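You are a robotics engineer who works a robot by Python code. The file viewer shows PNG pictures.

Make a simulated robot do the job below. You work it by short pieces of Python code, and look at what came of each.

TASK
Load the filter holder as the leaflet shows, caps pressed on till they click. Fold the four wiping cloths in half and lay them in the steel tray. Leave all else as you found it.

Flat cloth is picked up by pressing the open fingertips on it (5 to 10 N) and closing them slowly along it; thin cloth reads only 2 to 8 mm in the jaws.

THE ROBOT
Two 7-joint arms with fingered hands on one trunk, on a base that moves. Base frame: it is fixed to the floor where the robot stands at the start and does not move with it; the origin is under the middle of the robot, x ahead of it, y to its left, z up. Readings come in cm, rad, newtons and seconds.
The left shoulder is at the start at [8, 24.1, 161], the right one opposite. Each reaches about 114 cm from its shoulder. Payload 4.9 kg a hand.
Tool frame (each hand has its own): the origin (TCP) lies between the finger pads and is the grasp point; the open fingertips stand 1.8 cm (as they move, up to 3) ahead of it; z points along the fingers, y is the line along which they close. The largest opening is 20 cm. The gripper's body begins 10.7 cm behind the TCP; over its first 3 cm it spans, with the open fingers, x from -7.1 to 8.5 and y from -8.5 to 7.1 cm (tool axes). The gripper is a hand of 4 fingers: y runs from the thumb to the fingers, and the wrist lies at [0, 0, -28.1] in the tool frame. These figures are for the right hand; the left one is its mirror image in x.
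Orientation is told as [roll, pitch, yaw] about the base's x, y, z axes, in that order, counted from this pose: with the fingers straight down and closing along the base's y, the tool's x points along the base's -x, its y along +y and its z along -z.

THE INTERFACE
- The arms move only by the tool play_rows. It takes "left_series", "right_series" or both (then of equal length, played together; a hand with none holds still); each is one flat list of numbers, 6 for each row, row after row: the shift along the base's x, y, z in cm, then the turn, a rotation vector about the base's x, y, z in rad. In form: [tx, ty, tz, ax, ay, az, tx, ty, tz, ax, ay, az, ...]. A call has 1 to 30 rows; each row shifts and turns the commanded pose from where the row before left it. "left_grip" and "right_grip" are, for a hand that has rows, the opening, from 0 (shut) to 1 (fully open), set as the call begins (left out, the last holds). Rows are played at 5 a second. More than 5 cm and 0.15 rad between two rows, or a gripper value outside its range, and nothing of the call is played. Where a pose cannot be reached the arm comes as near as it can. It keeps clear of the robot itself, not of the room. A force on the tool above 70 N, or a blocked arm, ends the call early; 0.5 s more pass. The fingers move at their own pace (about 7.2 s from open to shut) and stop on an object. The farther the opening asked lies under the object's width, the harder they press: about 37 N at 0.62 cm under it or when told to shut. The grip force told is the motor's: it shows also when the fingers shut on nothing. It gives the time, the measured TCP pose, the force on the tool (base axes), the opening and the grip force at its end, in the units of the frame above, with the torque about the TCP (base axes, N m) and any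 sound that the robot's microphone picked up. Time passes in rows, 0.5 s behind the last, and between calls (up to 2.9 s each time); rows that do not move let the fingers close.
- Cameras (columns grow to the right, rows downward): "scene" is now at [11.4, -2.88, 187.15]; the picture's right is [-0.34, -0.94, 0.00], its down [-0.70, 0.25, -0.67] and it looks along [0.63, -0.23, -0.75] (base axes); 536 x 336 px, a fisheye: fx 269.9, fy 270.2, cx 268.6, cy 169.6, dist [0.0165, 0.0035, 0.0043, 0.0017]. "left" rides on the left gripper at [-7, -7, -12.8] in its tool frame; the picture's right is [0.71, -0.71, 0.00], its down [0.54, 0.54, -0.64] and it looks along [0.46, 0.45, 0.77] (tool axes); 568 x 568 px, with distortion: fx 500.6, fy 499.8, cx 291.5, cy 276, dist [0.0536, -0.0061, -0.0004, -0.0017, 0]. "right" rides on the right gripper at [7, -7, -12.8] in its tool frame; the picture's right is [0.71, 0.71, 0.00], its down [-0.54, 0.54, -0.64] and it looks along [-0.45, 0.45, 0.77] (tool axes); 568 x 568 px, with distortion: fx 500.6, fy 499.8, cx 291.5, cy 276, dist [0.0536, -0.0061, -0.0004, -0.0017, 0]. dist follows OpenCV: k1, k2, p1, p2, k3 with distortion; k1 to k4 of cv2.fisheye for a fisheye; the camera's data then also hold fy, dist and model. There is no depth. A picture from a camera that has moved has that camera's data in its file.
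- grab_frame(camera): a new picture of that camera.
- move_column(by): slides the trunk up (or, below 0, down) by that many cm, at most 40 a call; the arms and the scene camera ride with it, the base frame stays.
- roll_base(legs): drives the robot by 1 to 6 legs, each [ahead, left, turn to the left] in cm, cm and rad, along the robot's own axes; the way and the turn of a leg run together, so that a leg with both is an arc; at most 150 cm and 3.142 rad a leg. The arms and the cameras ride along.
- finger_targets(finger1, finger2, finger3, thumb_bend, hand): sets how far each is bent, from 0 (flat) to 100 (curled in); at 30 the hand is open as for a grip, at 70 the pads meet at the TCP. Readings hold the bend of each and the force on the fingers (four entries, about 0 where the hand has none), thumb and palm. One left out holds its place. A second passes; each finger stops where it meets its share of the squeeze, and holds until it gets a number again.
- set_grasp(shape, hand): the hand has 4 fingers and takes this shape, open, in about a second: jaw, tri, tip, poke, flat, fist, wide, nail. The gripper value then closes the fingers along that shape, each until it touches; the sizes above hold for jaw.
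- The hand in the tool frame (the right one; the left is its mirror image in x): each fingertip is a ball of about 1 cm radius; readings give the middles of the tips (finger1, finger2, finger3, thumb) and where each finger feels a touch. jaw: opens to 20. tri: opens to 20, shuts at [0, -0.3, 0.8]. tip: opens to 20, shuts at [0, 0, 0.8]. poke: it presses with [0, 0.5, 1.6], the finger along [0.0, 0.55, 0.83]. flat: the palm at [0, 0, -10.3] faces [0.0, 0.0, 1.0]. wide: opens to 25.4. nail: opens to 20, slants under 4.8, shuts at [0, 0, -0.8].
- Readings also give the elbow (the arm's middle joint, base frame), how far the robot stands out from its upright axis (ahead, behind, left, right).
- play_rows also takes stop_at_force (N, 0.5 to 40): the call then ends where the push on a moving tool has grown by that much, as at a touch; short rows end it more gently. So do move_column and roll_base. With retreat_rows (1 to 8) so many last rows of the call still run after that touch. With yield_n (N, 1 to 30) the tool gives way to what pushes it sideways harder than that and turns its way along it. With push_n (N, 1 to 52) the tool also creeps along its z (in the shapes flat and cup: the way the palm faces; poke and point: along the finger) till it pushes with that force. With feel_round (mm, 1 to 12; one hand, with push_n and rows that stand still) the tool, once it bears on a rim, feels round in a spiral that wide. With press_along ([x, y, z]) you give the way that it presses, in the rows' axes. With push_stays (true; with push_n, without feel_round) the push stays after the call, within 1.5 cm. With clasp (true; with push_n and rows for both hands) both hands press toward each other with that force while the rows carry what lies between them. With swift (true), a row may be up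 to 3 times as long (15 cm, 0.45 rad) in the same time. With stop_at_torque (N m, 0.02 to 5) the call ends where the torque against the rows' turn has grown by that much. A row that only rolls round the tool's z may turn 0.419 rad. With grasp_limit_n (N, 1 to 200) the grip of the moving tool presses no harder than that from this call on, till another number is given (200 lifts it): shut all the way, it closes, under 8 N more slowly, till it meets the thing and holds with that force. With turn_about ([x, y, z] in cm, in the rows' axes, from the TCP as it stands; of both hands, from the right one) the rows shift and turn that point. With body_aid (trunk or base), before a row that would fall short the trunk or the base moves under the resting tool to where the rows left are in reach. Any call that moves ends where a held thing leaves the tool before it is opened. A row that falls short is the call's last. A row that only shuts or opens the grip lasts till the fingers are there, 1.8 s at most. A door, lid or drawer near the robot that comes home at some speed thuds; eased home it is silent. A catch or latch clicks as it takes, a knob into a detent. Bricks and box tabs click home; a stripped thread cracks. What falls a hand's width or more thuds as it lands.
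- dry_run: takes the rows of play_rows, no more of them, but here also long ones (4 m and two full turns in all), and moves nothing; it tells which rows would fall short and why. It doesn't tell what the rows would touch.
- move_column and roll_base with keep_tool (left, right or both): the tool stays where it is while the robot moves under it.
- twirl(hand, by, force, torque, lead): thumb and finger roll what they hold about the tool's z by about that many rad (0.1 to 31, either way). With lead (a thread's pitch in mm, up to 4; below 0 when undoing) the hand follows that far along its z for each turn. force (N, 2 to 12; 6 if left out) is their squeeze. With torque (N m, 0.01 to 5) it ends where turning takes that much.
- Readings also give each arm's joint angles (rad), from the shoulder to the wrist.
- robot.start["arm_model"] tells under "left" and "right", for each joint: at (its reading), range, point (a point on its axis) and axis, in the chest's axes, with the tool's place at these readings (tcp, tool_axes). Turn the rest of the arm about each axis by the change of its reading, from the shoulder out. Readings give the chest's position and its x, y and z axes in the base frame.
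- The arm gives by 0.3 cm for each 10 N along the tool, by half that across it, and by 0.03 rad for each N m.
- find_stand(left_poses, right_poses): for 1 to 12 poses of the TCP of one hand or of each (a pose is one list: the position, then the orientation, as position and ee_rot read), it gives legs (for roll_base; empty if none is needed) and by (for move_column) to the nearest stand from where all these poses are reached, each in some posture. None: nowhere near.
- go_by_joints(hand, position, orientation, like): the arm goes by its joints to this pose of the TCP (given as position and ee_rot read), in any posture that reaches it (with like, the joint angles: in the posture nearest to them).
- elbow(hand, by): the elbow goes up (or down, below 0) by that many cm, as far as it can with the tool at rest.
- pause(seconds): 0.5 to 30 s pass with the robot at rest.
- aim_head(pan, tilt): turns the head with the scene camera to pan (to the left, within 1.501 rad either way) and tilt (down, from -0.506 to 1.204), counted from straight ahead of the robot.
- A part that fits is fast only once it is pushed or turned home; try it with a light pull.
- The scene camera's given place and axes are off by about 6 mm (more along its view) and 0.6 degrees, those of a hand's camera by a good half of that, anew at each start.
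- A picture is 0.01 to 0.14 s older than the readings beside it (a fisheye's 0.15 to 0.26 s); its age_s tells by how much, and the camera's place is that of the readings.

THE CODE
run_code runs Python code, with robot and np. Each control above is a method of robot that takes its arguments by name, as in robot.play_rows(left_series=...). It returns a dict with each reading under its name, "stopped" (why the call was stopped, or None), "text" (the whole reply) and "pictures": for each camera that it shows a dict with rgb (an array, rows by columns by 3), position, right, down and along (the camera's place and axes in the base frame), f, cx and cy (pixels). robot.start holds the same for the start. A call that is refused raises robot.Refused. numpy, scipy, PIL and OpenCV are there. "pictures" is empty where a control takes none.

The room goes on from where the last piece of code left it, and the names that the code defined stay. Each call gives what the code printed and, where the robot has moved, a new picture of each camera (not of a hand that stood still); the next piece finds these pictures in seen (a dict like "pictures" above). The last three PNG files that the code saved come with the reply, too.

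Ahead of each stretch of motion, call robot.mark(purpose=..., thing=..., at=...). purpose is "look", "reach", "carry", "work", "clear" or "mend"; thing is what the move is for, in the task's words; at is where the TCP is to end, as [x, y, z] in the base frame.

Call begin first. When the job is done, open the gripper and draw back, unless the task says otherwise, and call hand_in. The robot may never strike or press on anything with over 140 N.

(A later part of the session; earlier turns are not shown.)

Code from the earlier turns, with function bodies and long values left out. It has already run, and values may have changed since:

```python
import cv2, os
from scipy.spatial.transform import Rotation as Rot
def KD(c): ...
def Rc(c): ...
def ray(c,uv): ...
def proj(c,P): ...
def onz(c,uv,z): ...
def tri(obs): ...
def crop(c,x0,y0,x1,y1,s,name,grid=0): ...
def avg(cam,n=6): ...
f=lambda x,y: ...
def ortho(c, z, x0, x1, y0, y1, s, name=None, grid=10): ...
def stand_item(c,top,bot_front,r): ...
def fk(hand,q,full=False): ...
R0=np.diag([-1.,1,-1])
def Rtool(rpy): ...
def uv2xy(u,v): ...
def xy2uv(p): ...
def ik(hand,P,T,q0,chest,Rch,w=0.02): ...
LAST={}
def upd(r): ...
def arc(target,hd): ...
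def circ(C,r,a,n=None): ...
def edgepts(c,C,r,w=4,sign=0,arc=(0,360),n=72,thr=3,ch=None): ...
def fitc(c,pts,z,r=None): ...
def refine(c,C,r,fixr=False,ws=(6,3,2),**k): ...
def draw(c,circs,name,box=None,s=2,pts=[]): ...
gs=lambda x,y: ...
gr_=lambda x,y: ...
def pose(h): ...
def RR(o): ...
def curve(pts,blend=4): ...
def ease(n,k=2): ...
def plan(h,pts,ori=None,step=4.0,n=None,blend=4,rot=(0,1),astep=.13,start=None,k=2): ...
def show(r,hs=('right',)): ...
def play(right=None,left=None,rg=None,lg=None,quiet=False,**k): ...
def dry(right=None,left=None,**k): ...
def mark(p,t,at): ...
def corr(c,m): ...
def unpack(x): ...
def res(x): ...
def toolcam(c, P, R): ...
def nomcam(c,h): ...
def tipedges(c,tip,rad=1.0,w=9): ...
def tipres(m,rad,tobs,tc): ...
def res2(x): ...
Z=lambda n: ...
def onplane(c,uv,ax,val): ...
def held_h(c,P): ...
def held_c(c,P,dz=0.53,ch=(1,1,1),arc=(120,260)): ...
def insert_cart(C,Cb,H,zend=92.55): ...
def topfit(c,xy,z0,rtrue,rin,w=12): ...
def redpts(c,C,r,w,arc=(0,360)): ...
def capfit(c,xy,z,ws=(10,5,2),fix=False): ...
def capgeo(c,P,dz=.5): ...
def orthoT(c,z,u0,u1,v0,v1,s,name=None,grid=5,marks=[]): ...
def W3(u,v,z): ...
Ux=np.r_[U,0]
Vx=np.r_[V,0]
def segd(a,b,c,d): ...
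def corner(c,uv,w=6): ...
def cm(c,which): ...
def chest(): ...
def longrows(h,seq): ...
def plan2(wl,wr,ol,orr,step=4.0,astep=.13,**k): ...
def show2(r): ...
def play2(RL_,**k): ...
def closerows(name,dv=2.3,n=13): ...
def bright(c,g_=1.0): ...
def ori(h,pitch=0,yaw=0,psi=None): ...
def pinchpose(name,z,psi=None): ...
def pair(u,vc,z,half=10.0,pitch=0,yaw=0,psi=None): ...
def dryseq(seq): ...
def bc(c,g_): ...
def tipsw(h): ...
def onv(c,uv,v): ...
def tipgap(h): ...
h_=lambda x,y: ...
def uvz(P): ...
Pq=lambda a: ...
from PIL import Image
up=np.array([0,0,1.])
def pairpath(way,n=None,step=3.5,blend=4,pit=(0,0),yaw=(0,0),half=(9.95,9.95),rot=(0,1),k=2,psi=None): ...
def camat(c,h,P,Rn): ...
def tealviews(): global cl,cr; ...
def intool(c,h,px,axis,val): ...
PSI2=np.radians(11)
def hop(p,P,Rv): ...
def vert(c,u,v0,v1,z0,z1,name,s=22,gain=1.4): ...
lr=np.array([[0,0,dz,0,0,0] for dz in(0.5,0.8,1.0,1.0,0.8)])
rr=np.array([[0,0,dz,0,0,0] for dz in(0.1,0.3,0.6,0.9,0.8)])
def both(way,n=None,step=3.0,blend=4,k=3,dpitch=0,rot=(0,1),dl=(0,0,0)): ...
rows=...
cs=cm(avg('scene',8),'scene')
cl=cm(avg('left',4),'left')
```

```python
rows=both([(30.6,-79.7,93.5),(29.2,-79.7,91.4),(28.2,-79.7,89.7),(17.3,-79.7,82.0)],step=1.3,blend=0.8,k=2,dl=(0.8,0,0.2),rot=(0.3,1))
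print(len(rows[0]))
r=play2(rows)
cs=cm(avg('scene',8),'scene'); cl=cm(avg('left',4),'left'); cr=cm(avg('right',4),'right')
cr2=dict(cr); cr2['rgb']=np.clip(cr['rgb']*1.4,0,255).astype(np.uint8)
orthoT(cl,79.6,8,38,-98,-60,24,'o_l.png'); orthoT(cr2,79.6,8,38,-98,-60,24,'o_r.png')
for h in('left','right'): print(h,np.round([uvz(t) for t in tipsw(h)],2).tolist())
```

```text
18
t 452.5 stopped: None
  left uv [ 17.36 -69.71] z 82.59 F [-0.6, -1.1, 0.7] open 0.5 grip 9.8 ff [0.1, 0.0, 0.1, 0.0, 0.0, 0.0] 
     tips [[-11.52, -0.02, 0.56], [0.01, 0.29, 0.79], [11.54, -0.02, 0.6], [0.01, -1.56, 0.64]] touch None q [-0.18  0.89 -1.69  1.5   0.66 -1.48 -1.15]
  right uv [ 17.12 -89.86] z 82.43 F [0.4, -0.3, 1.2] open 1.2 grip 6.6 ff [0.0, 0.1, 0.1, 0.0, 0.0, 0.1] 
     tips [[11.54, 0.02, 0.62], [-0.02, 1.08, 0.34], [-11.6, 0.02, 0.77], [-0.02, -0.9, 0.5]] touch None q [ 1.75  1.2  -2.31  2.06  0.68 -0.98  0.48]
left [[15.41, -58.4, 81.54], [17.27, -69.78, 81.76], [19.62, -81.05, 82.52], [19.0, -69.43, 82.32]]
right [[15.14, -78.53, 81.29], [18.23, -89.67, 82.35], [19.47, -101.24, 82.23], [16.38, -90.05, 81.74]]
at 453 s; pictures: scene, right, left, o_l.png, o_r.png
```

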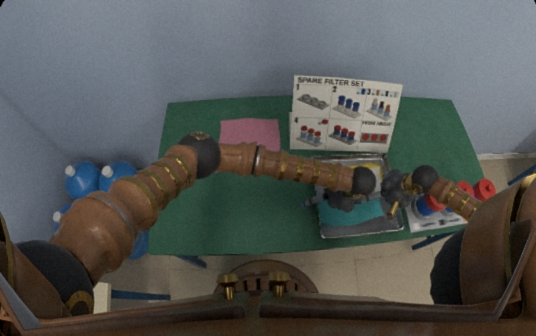

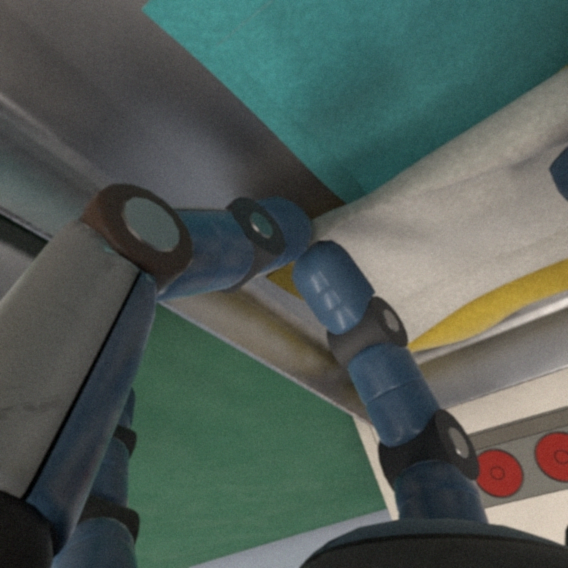

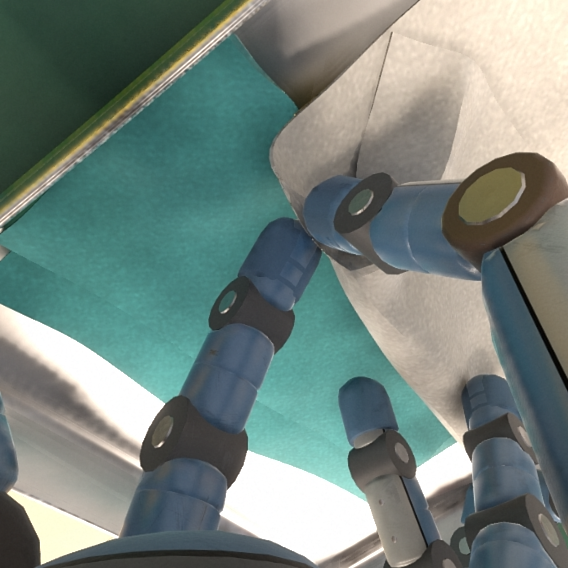

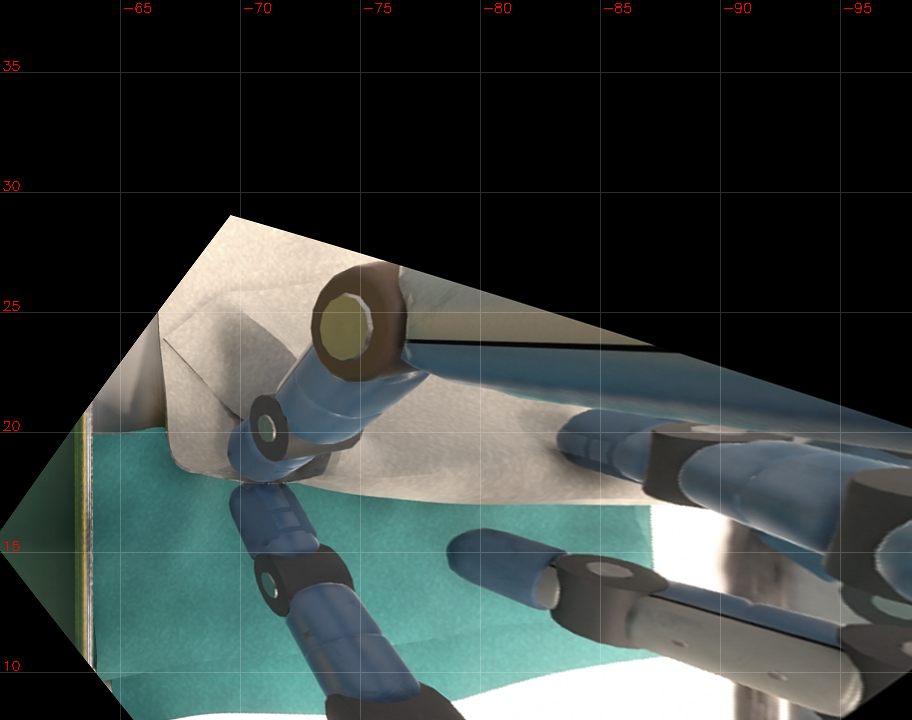

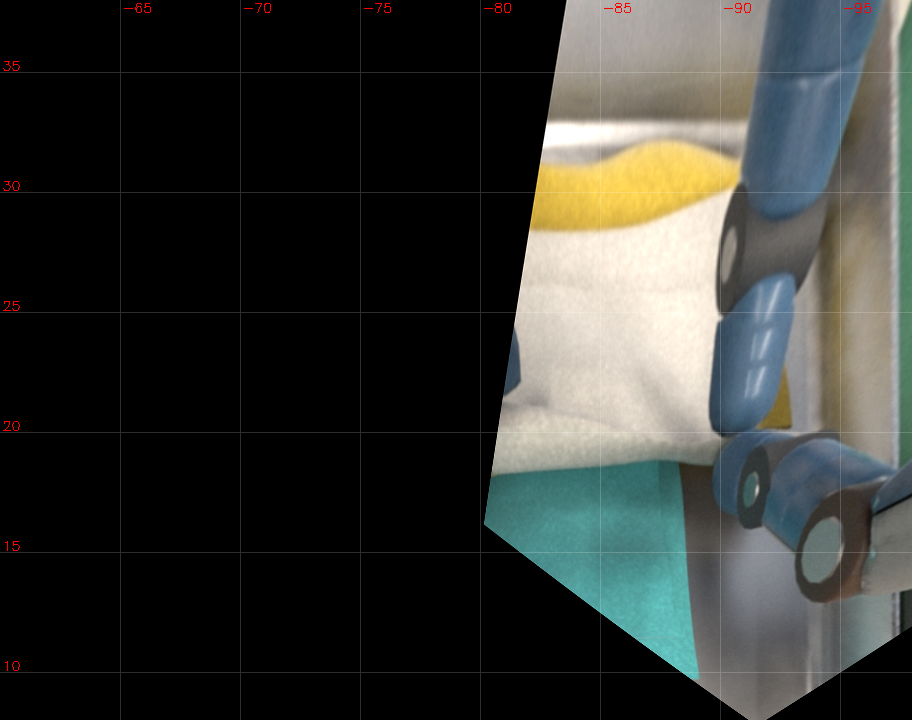

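```python
cl=cm(avg('left',10),'left'); cr=cm(avg('right',16),'right'); cs=cm(avg('scene',10),'scene')
def enh(I,sig=12,g=5):
    G=cv2.cvtColor(I,cv2.COLOR_RGB2GRAY).astype(np.float32); G=cv2.GaussianBlur(G,(0,0),0.8); B=cv2.GaussianBlur(G,(0,0),sig)
    E=np.clip(128+g*(G-B),0,255); return np.clip(0.65*E[...,None]+0.45*I,0,255).astype(np.uint8)
Image.fromarray(enh(cr['rgb'])[60:400,250:568]).resize((954,1020),Image.LANCZOS).save('zr.png')
Image.fromarray(enh(cl['rgb'])[0:340,250:568]).resize((954,1020),Image.LANCZOS).save('zl.png')
Image.fromarray(np.clip(cs['rgb'][140:250,295:425]*1.4,0,255).astype(np.uint8)).resize((1040,880),Image.LANCZOS).save('zs.png')
```

```text
at 453 s; pictures: zr.png, zl.png, zs.png
```

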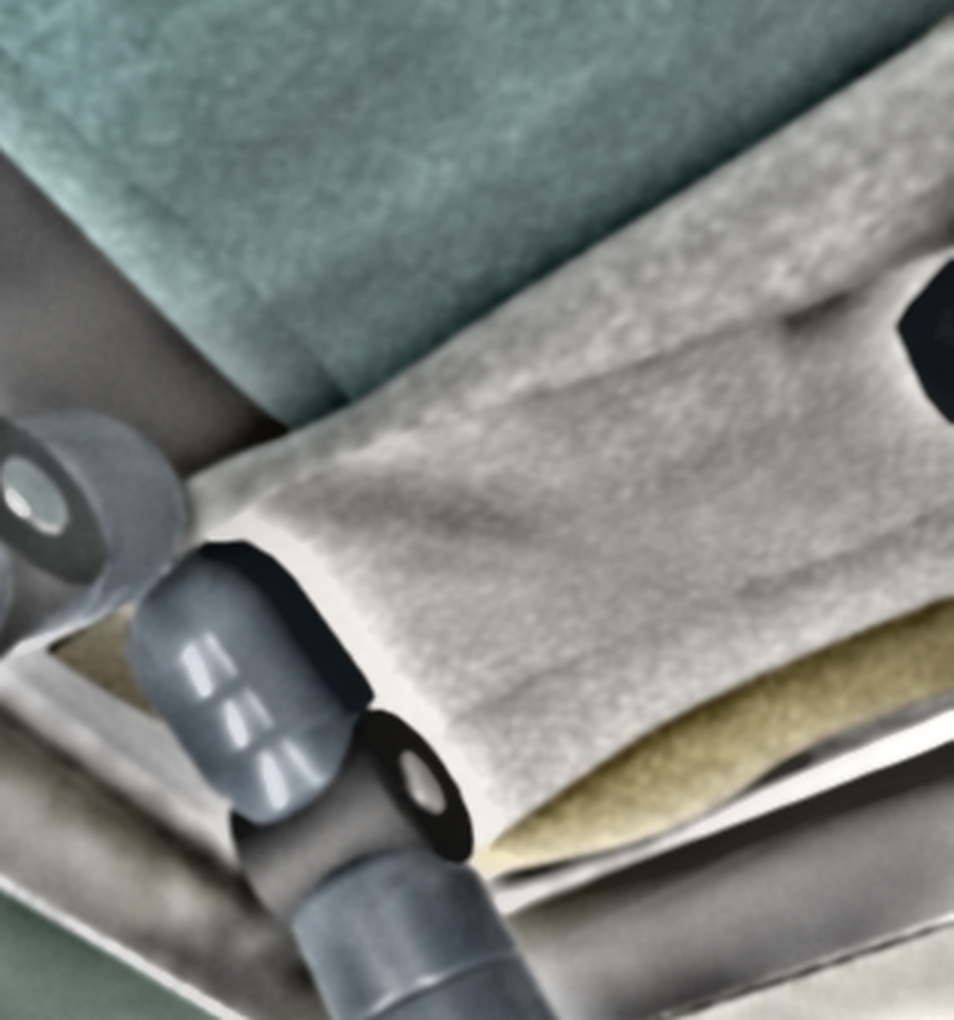

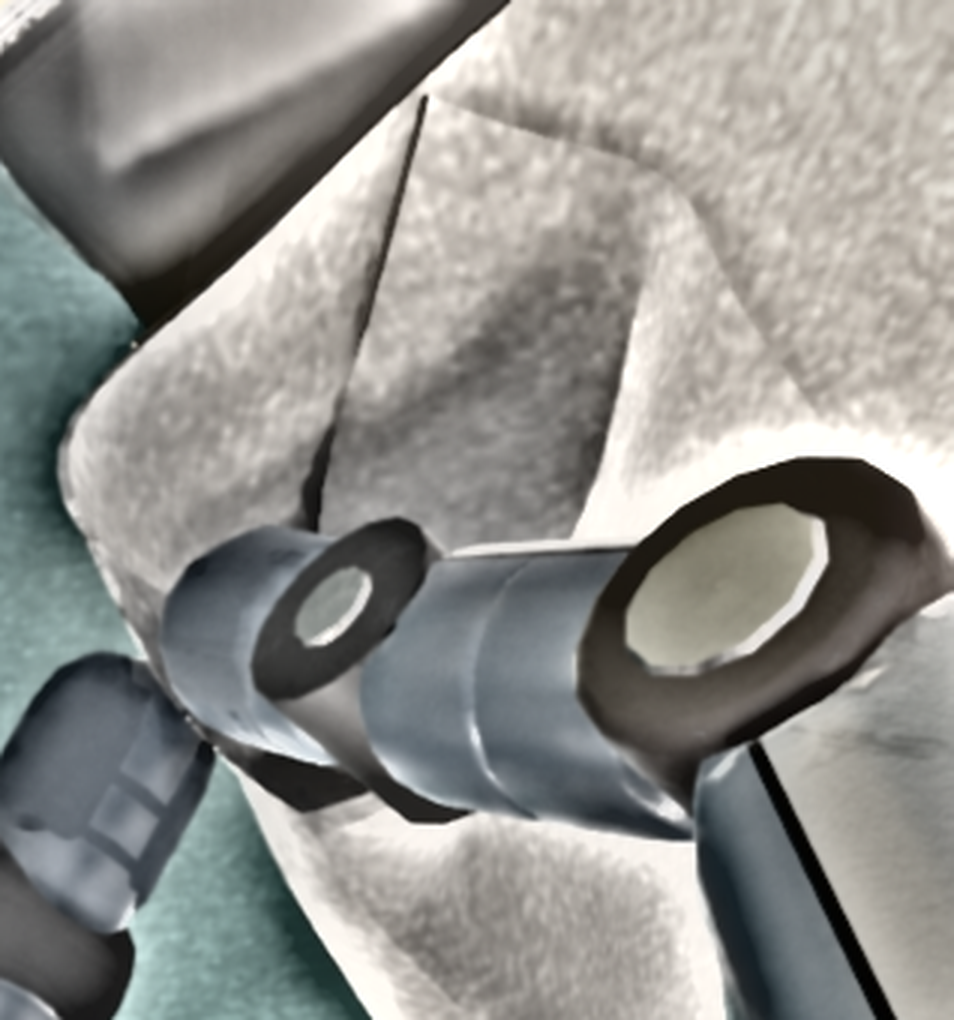

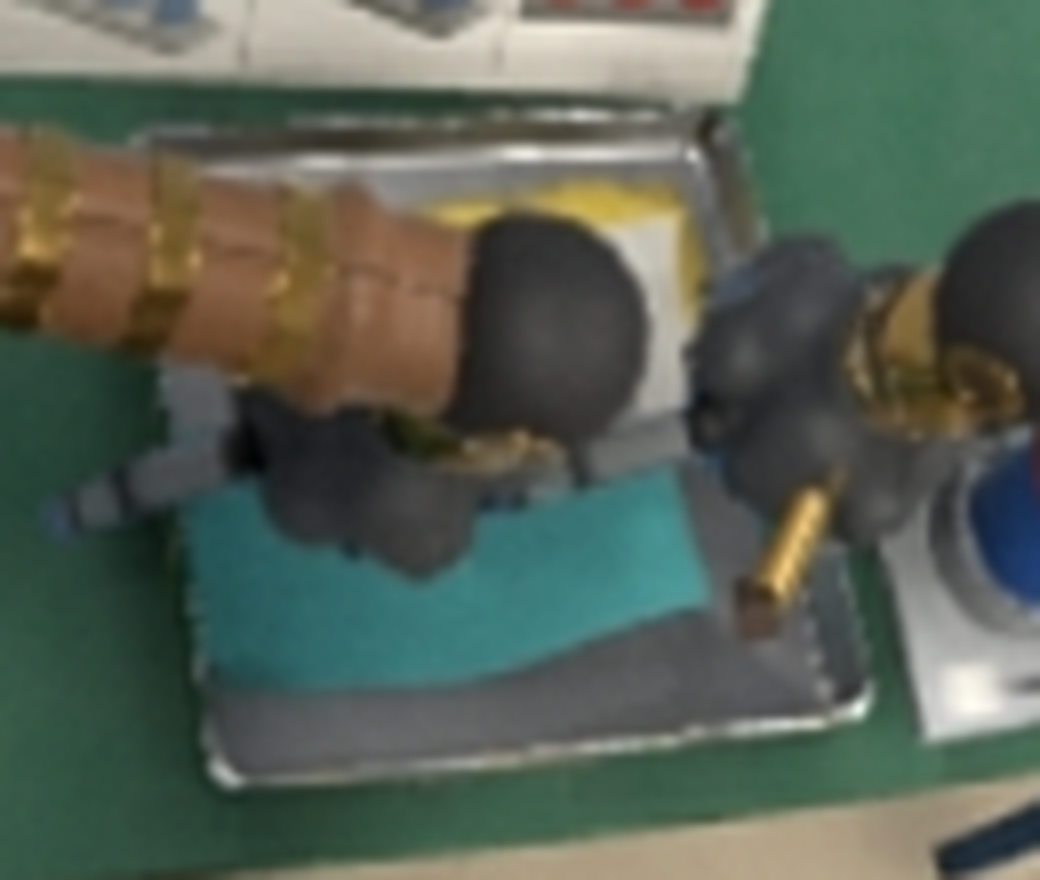

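```python
mark('mend','white wiping cloth',W3(20.3,-89.9,81.8))
rows=both([(25.5,-79.7,90.5),(29.0,-79.7,95.3),(31.0,-79.7,96.2)],step=2.4,blend=2,k=2,dl=(-0.8,0,0))
r=play2(rows)
for h in('left','right'): print(h,np.round(uvz(tipsw(h)[[1,3]].mean(0)),2))
cl=cm(avg('left',3),'left')
for px in((218,76),(302,117),(380,97)): print(px,[np.round(uvz(onz(cl,px,z)),1).tolist() for z in(82,84,86,88,90)])
```

```text
t 455.2 stopped: None
  left uv [ 29.84 -69.7 ] z 96.73 F [-1.2, -1.1, 0.9] open 0.5 grip 9.8 ff [0.0, 0.1, 0.1, 0.0, 0.0, 0.1] 
     tips [[-11.52, -0.02, 0.56], [0.01, 0.29, 0.79], [11.54, -0.02, 0.6], [0.01, -1.56, 0.64]] touch None q [-0.12  1.08 -1.53  1.5   0.85 -1.58 -1.34]
  right uv [ 30.4  -89.85] z 96.65 F [0.0, 0.5, -1.6] open 1.2 grip 7.0 ff [0.1, 0.0, 0.0, 0.1, 0.1, 0.0] 
     tips [[11.54, 0.02, 0.62], [-0.02, 1.08, 0.34], [-11.6, 0.02, 0.77], [-0.02, -0.9, 0.5]] touch None q [ 1.5   1.33 -1.96  2.04  1.02 -1.16  0.48]
left [ 30.61 -69.59  96.18]
right [ 30.59 -89.85  96.26]
(218, 76) [[30.6, -66.6, 82.0], [30.7, -66.3, 84.0], [30.8, -65.9, 86.0], [30.9, -65.5, 88.0], [31.1, -65.2, 90.0]]
(302, 117) [[32.9, -71.2, 82.0], [32.9, -70.5, 84.0], [32.8, -69.8, 86.0], [32.8, -69.1, 88.0], [32.8, -68.4, 90.0]]
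(380, 97) [[37.2, -73.1, 82.0], [36.8, -72.2, 84.0], [36.5, -71.4, 86.0], [36.1, -70.6, 88.0], [35.8, -69.8, 90.0]]
at 456 s; pictures: scene, right, left
```

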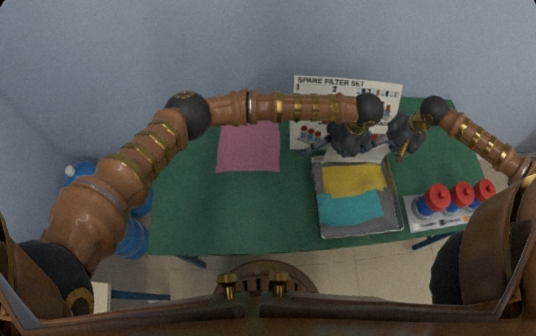

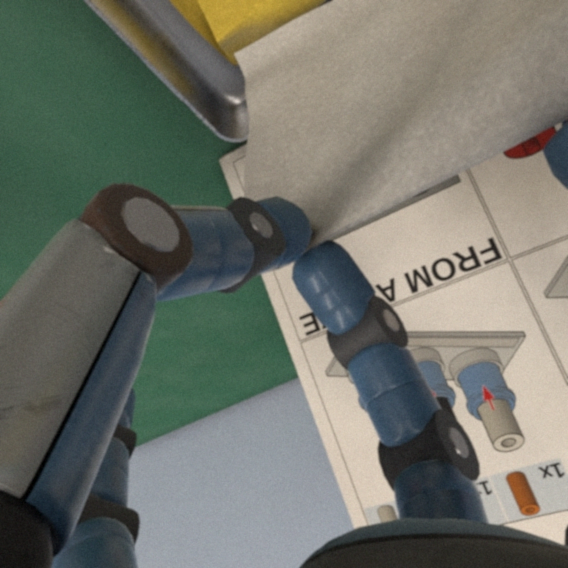

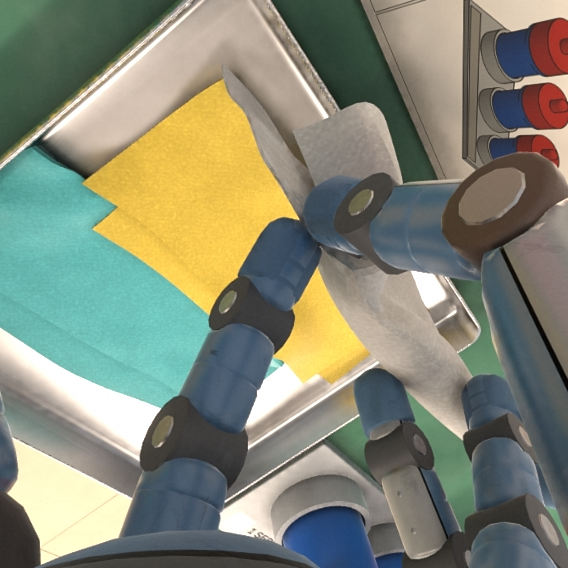

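```python
rows=both([(29.9,-79.7,93.7),(28.6,-79.7,91.8),(27.9,-79.7,88.8),(19.9,-79.7,81.5)],step=1.2,blend=0.7,k=2,dl=(0.7,0,0.1),rot=(0.25,0.6))
print(len(rows[0]))
r=play2(rows)
cl=cm(avg('left',8),'left'); cr=cm(avg('right',14),'right')
def eo(c,name,z=79.8,g=4):
    c2=dict(c); c2['rgb']=enh(c['rgb'],g=g); orthoT(c2,z,10,38,-98,-60,24,name)
eo(cl,'o_l.png'); eo(cr,'o_r.png')
for h in('left','right'): print(h,np.round([uvz(t) for t in tipsw(h)],2).tolist())
```

```text
18
t 460.9 stopped: None
  left uv [ 19.85 -69.61] z 82.14 F [0.0, -1.5, 1.9] open 0.5 grip 9.9 ff [0.1, 0.0, 0.1, 0.0, 0.0, 0.1] 
     tips [[-11.52, -0.02, 0.56], [0.01, 0.29, 0.79], [11.54, -0.02, 0.6], [0.01, -1.56, 0.64]] touch None q [-0.17  0.89 -1.68  1.45  0.67 -1.45 -1.2 ]
  right uv [ 19.59 -89.81] z 81.97 F [1.9, -0.9, -0.3] open 1.2 grip 7.3 ff [0.0, 0.0, 0.0, 0.0, 0.0, 0.0] 
     tips [[11.54, 0.02, 0.62], [-0.02, 1.08, 0.34], [-11.6, 0.02, 0.77], [-0.02, -0.9, 0.5]] touch None q [ 1.7   1.19 -2.27  2.01  0.71 -0.98  0.48]
left [[17.9, -58.29, 81.09], [19.76, -69.68, 81.31], [22.11, -80.94, 82.07], [21.49, -69.33, 81.87]]
right [[17.62, -78.48, 80.83], [20.7, -89.63, 81.89], [21.93, -101.2, 81.77], [18.85, -90.0, 81.28]]
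at 461 s; pictures: scene, right, left, o_l.png, o_r.png
```

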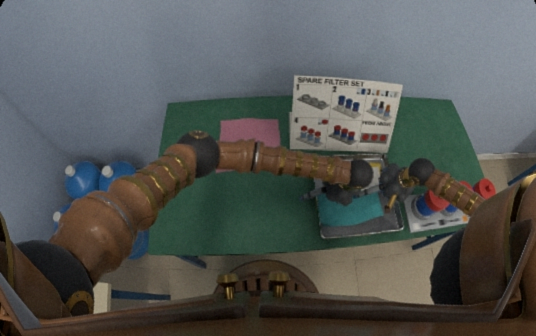

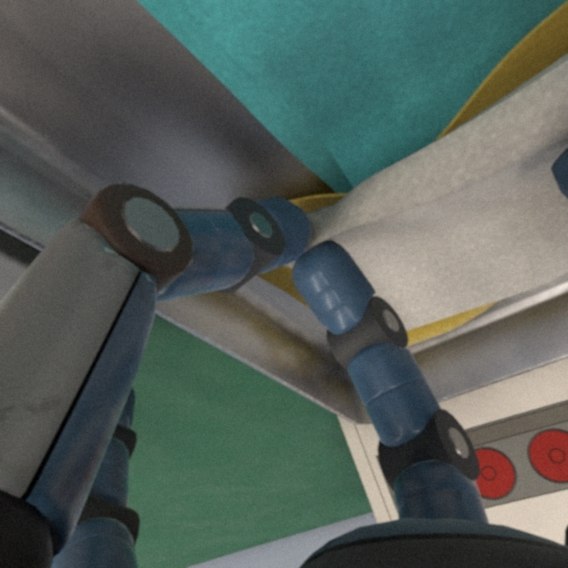

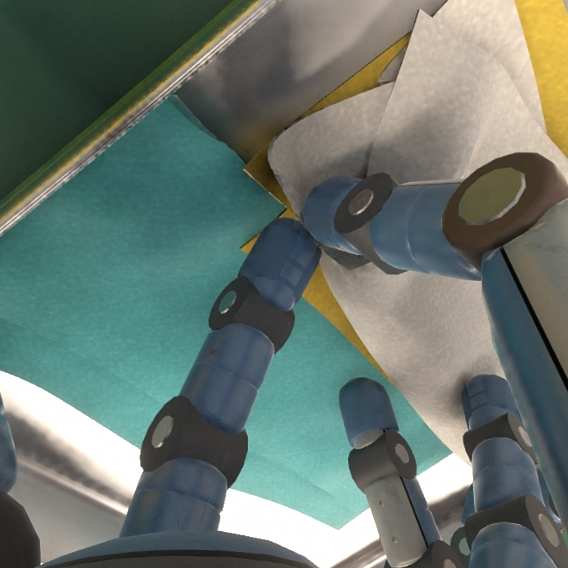

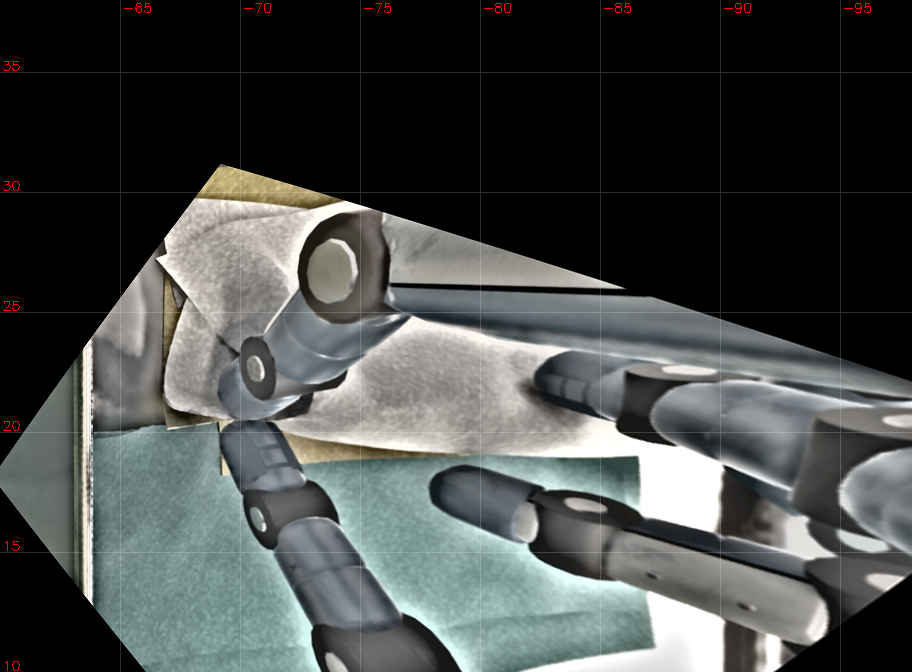

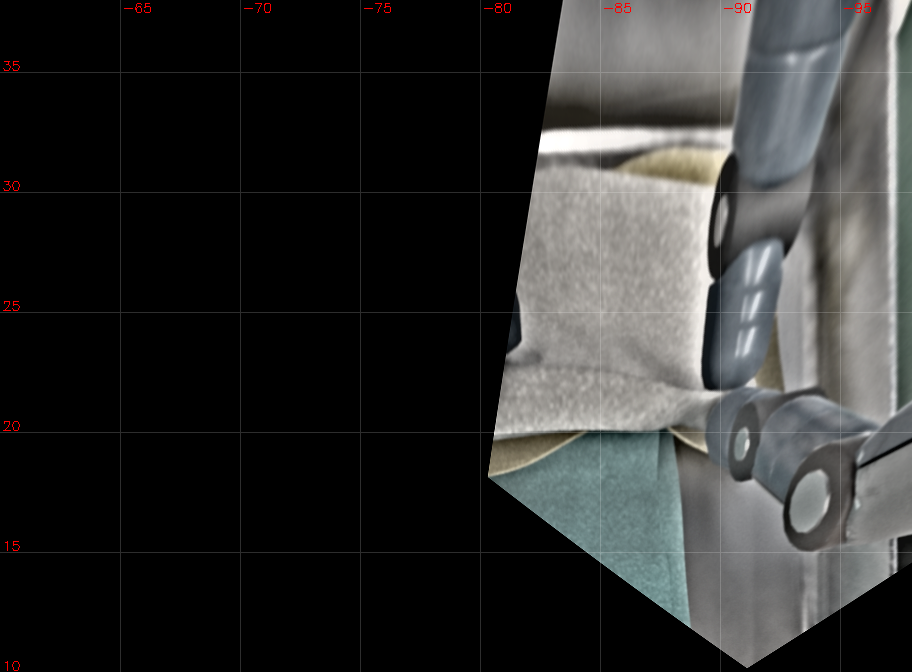

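```python
mark('clear','white wiping cloth',W3(17,-87,91))
rr=np.array([np.r_[du*Ux+dz*up+dv*Vx,Vx*a] for du,dz,dv,a in ((-0.3,0,0,0),(-0.33,0,0,0),(-0.33,0.05,0,0),(-0.33,0.1,0,0),(-0.3,0.3,0,0),(-0.25,0.8,0,0.02),(-0.1,1.6,0.2,0.04),(0,2.0,0.5,0.05),(0.3,2.0,0.9,0.05),(0.5,1.3,1.0,0.05),(0.4,0.6,0.7,0.03))])
r=play2((rr,rr),rg=4.4,lg=4.4)
cs=cm(avg('scene',8),'scene'); cl=cm(avg('left',8),'left'); cr=cm(avg('right',12),'right')
eo(cl,'o_l.png'); eo(cr,'o_r.png')
```

```text
t 463.6 stopped: None
  left uv [ 19.1  -66.32] z 90.93 F [-1.1, -0.8, 0.3] open 4.58 grip 0.0 ff [0.1, 0.0, 0.0, 0.0, 0.0, 0.0] 
     tips [[-14.41, 0.0, -1.19], [-0.06, 3.2, 0.81], [14.58, 0.0, -1.38], [-0.02, -3.22, 0.78]] touch None q [-0.04  0.94 -1.56  1.6   0.94 -1.59 -1.32]
  right uv [ 18.89 -86.55] z 90.74 F [0.0, -0.5, 0.5] open 4.32 grip 0.0 ff [0.0, 0.0, 0.0, 0.0, 0.0, 0.0] 
     tips [[14.58, 0.01, -1.31], [0.05, 3.25, 0.77], [-14.61, -0.03, -1.26], [-0.01, -3.22, 0.92]] touch None q [ 1.53  1.32 -2.12  2.12  1.04 -1.26  0.55]
at 464 s; pictures: scene, right, left, o_l.png, o_r.png
```

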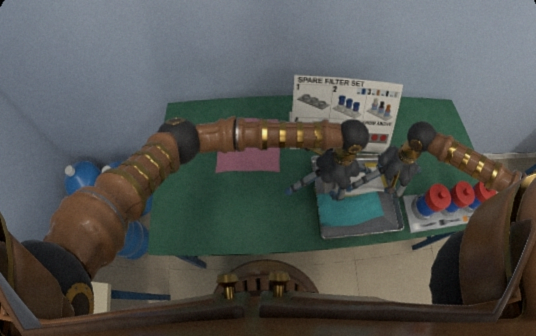

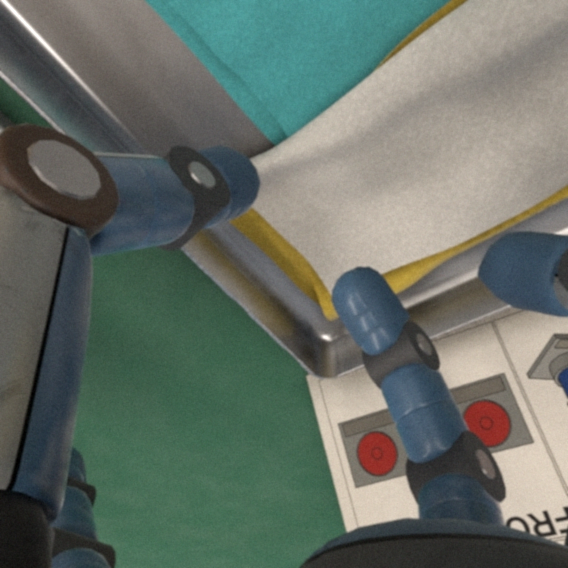

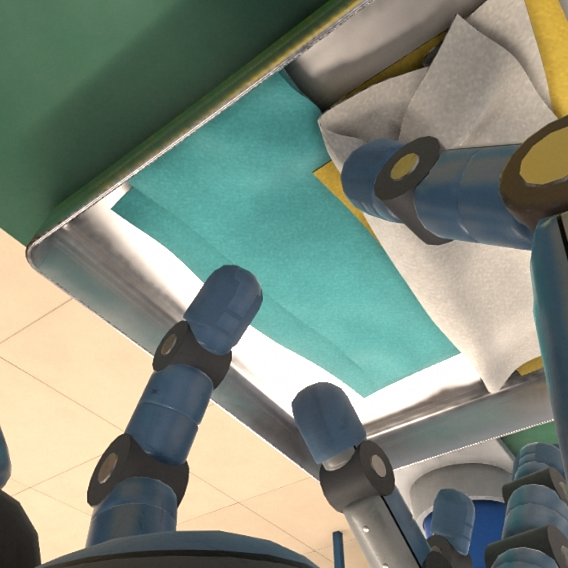

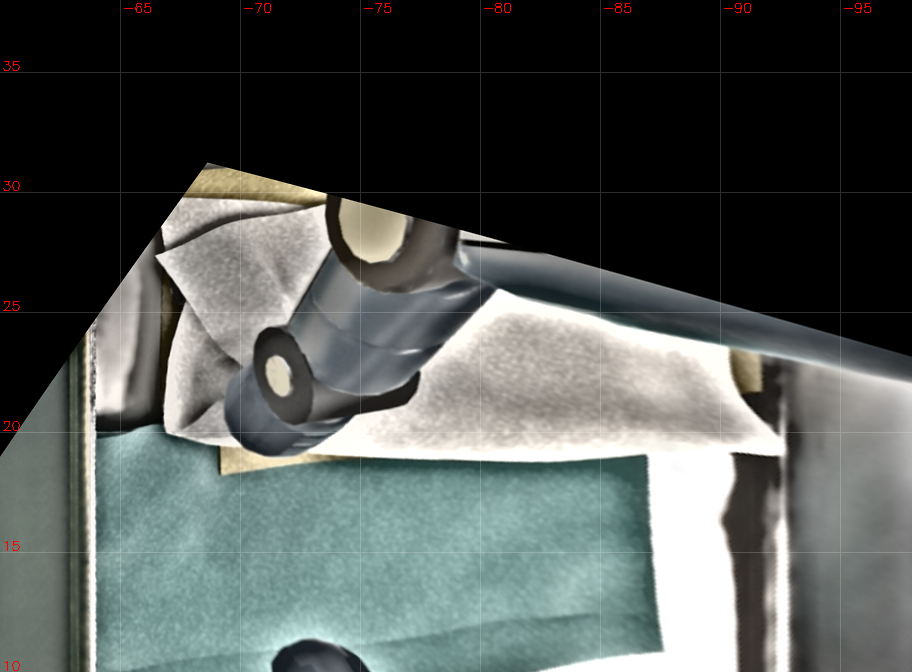

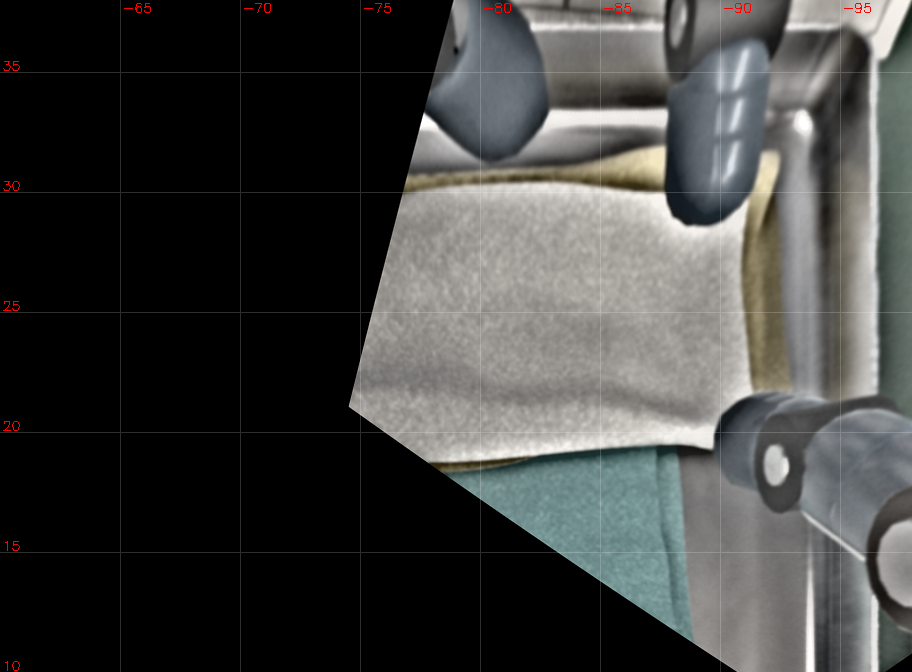

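```python
orthoT(cs,78.2,25,62,-58,-20,18,'o_s.png')
PL=W3(37.2,-27.9,80.75); PR=W3(36.6,-47.0,80.75)
RL=ori('left',-0.08,0,PSI2); RR_=ori('right',-0.08,0,PSI2)
rows=plan2([W3(31,-30.5,89.5),PL+3*up-0.7*Ux,PL],[W3(30.5,-49.5,89.5),PR+3*up-0.7*Ux,PR],RL,RR_,step=4.0,blend=4,k=3)
pr=pose('right')[0]; R_=pose('right')[1]; tip=np.array(LAST['right_fingertips'][2]); o=[]
for row in rows[0]:
    pr=pr+row[:3]; R_=Rot.from_rotvec(row[3:])*R_; o.append(np.round(uvz(pr+R_.as_matrix()@R0@tip),1).tolist())
print(o); dry(*rows)
```

```text
[[21.9, -100.0, 92.0], [22.4, -98.2, 92.0], [23.3, -95.5, 91.9], [24.4, -91.9, 91.8], [25.5, -88.2, 91.7], [26.7, -84.6, 91.6], [27.8, -81.0, 91.5], [28.9, -77.4, 91.3], [30.1, -73.8, 91.2], [31.2, -70.1, 91.1], [32.4, -66.5, 90.9], [34.3, -63.6, 89.6], [36.7, -62.2, 87.1], [38.3, -61.5, 84.9], [39.0, -61.4, 83.1], [39.2, -61.3, 82.2]]
dry: every row is in reach
left fingertips at the last pose, as now bent (base frame): [[88.9, 7.9, 81.6], [90.8, -6.7, 79.7], [98.4, -19.4, 82.3], [96.8, -4.6, 80.2]]
right fingertips at the last pose, as now bent (base frame): [[90.9, -10.9, 81.8], [98.9, -23.6, 80.2], [100.5, -38.4, 82.2], [92.9, -25.7, 79.7]]
at 464 s; pictures: scene, o_s.png
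```

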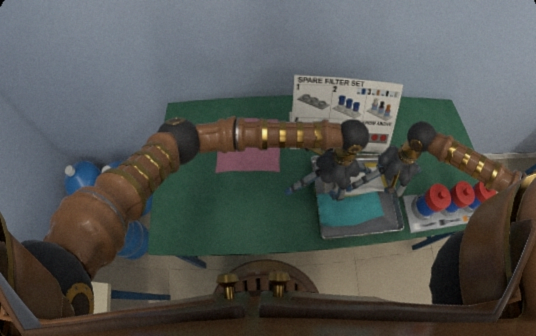

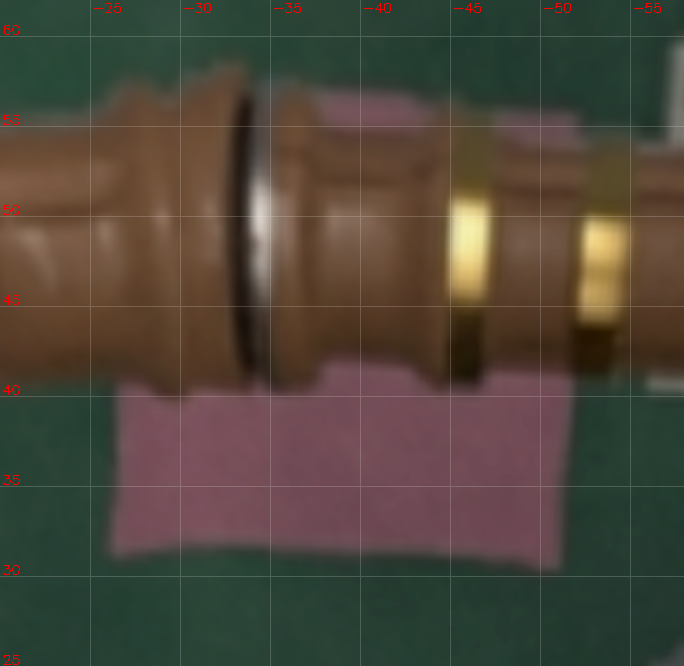

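```python
mark('reach','pink wiping cloth',PR)
r=play2(rows)
r=play2((Z(7),Z(7)),push_n=5)
for h in('left','right'): print(h,np.round([uvz(t) for t in tipsw(h)],2).tolist())
```

```text
t 467.9 stopped: None
  left uv [ 37.19 -27.94] z 80.74 F [-0.5, -2.1, 0.5] open 4.58 grip 0.1 ff [0.0, 0.0, 0.0, 0.0, 0.0, 0.0] 
     tips [[-14.41, 0.0, -1.19], [-0.06, 3.2, 0.81], [14.58, 0.0, -1.38], [-0.02, -3.22, 0.78]] touch None q [ 0.78  0.99 -1.91  1.63  0.88 -1.28 -1.9 ]
  right uv [ 36.61 -47.02] z 80.77 F [1.2, -0.1, 0.5] open 4.32 grip 0.1 ff [0.0, 0.0, 0.0, 0.0, 0.0, 0.1] 
     tips [[14.58, 0.01, -1.31], [0.05, 3.25, 0.77], [-14.61, -0.03, -1.26], [-0.01, -3.22, 0.92]] touch None q [ 0.55  0.93 -1.8   1.55  0.85 -1.34  0.96]
t 469.6 stopped: None
  left uv [ 37.19 -27.96] z 80.21 F [-1.5, -0.3, 1.1] open 4.58 grip 0.1 ff [0.0, 0.0, 0.1, 0.0, 0.0, 0.0] 
     tips [[-14.41, 0.0, -1.19], [-0.06, 3.2, 0.81], [14.58, 0.0, -1.38], [-0.02, -3.22, 0.78]] touch None q [ 0.77  0.99 -1.91  1.62  0.88 -1.28 -1.9 ]
  right uv [ 36.66 -47.02] z 80.15 F [1.2, -1.6, 4.4] open 4.45 grip 0.0 ff [0.0, 0.1, 0.1, 0.1, 0.0, 0.0] 
     tips [[14.58, 0.01, -1.31], [0.05, 3.25, 0.77], [-14.61, -0.03, -1.26], [0.03, -3.13, 0.83]] touch None q [ 0.55  0.93 -1.8   1.53  0.85 -1.33  0.95]
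left [[34.33, -13.82, 81.19], [34.11, -28.52, 79.16], [39.88, -42.27, 81.79], [40.4, -27.32, 79.68]]
right [[33.7, -32.72, 81.25], [39.88, -46.32, 79.6], [39.43, -61.34, 81.61], [33.65, -47.61, 79.11]]
at 470 s; pictures: scene, right, left
```

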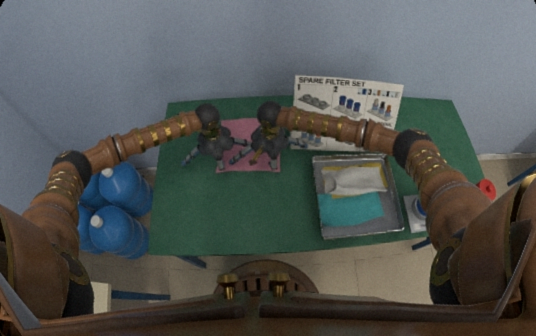

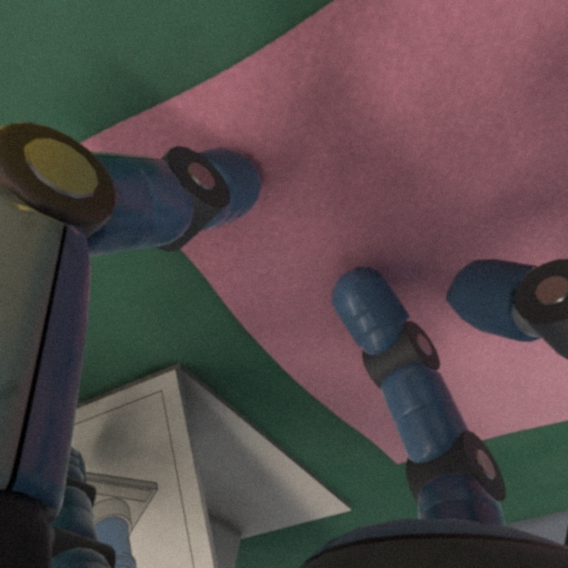

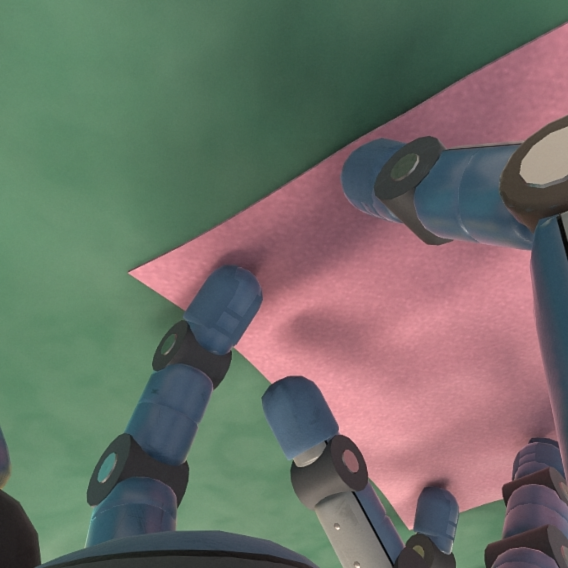

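```python
mark('work','pink wiping cloth',W3(26.7,-43.0,80.15))
dr=np.r_[Z(2),np.diff(ease(9,2))[:,None]*np.r_[-10*Ux+4*Vx,0,0,0]]
r=play2((dr,dr),push_n=5)
cs=cm(avg('scene',12),'scene'); cl=cm(avg('left',4),'left'); cr=cm(avg('right',6),'right')
cs2=dict(cs); cs2['rgb']=np.clip(cs['rgb']*1.3,0,255).astype(np.uint8)
orthoT(cs2,79.6,0,38,-98,-60,22,'o_s.png')
orthoT(cl,78.2,16,50,-53,-16,22,'o_l.png'); cr2=dict(cr); cr2['rgb']=np.clip(cr['rgb']*1.4,0,255).astype(np.uint8); orthoT(cr2,78.2,16,50,-53,-16,22,'o_r.png')
```

```text
t 472.3 stopped: None
  left uv [ 27.45 -23.99] z 79.99 F [5.6, -1.4, 9.5] open 4.54 grip 0.0 ff [0.1, 0.1, 0.1, 0.0, 0.1, 0.0] 
     tips [[-14.41, 0.0, -1.19], [0.0, 2.92, 0.67], [14.58, 0.0, -1.38], [-0.02, -3.22, 0.78]] touch None q [ 1.01  0.99 -2.1   1.87  0.77 -1.29 -1.81]
  right uv [ 27.05 -43.15] z 80.09 F [9.5, -2.5, 11.3] open 4.35 grip 0.0 ff [0.0, 0.0, 0.1, 0.0, 0.0, 0.1] 
     tips [[14.58, 0.01, -1.31], [0.05, 3.25, 0.77], [-14.61, -0.03, -1.26], [-0.01, -3.06, 0.62]] touch None q [ 0.59  0.84 -1.89  1.73  0.72 -1.43  1.12]
at 472 s; pictures: scene, right, left, o_s.png, o_l.png, o_r.png
```

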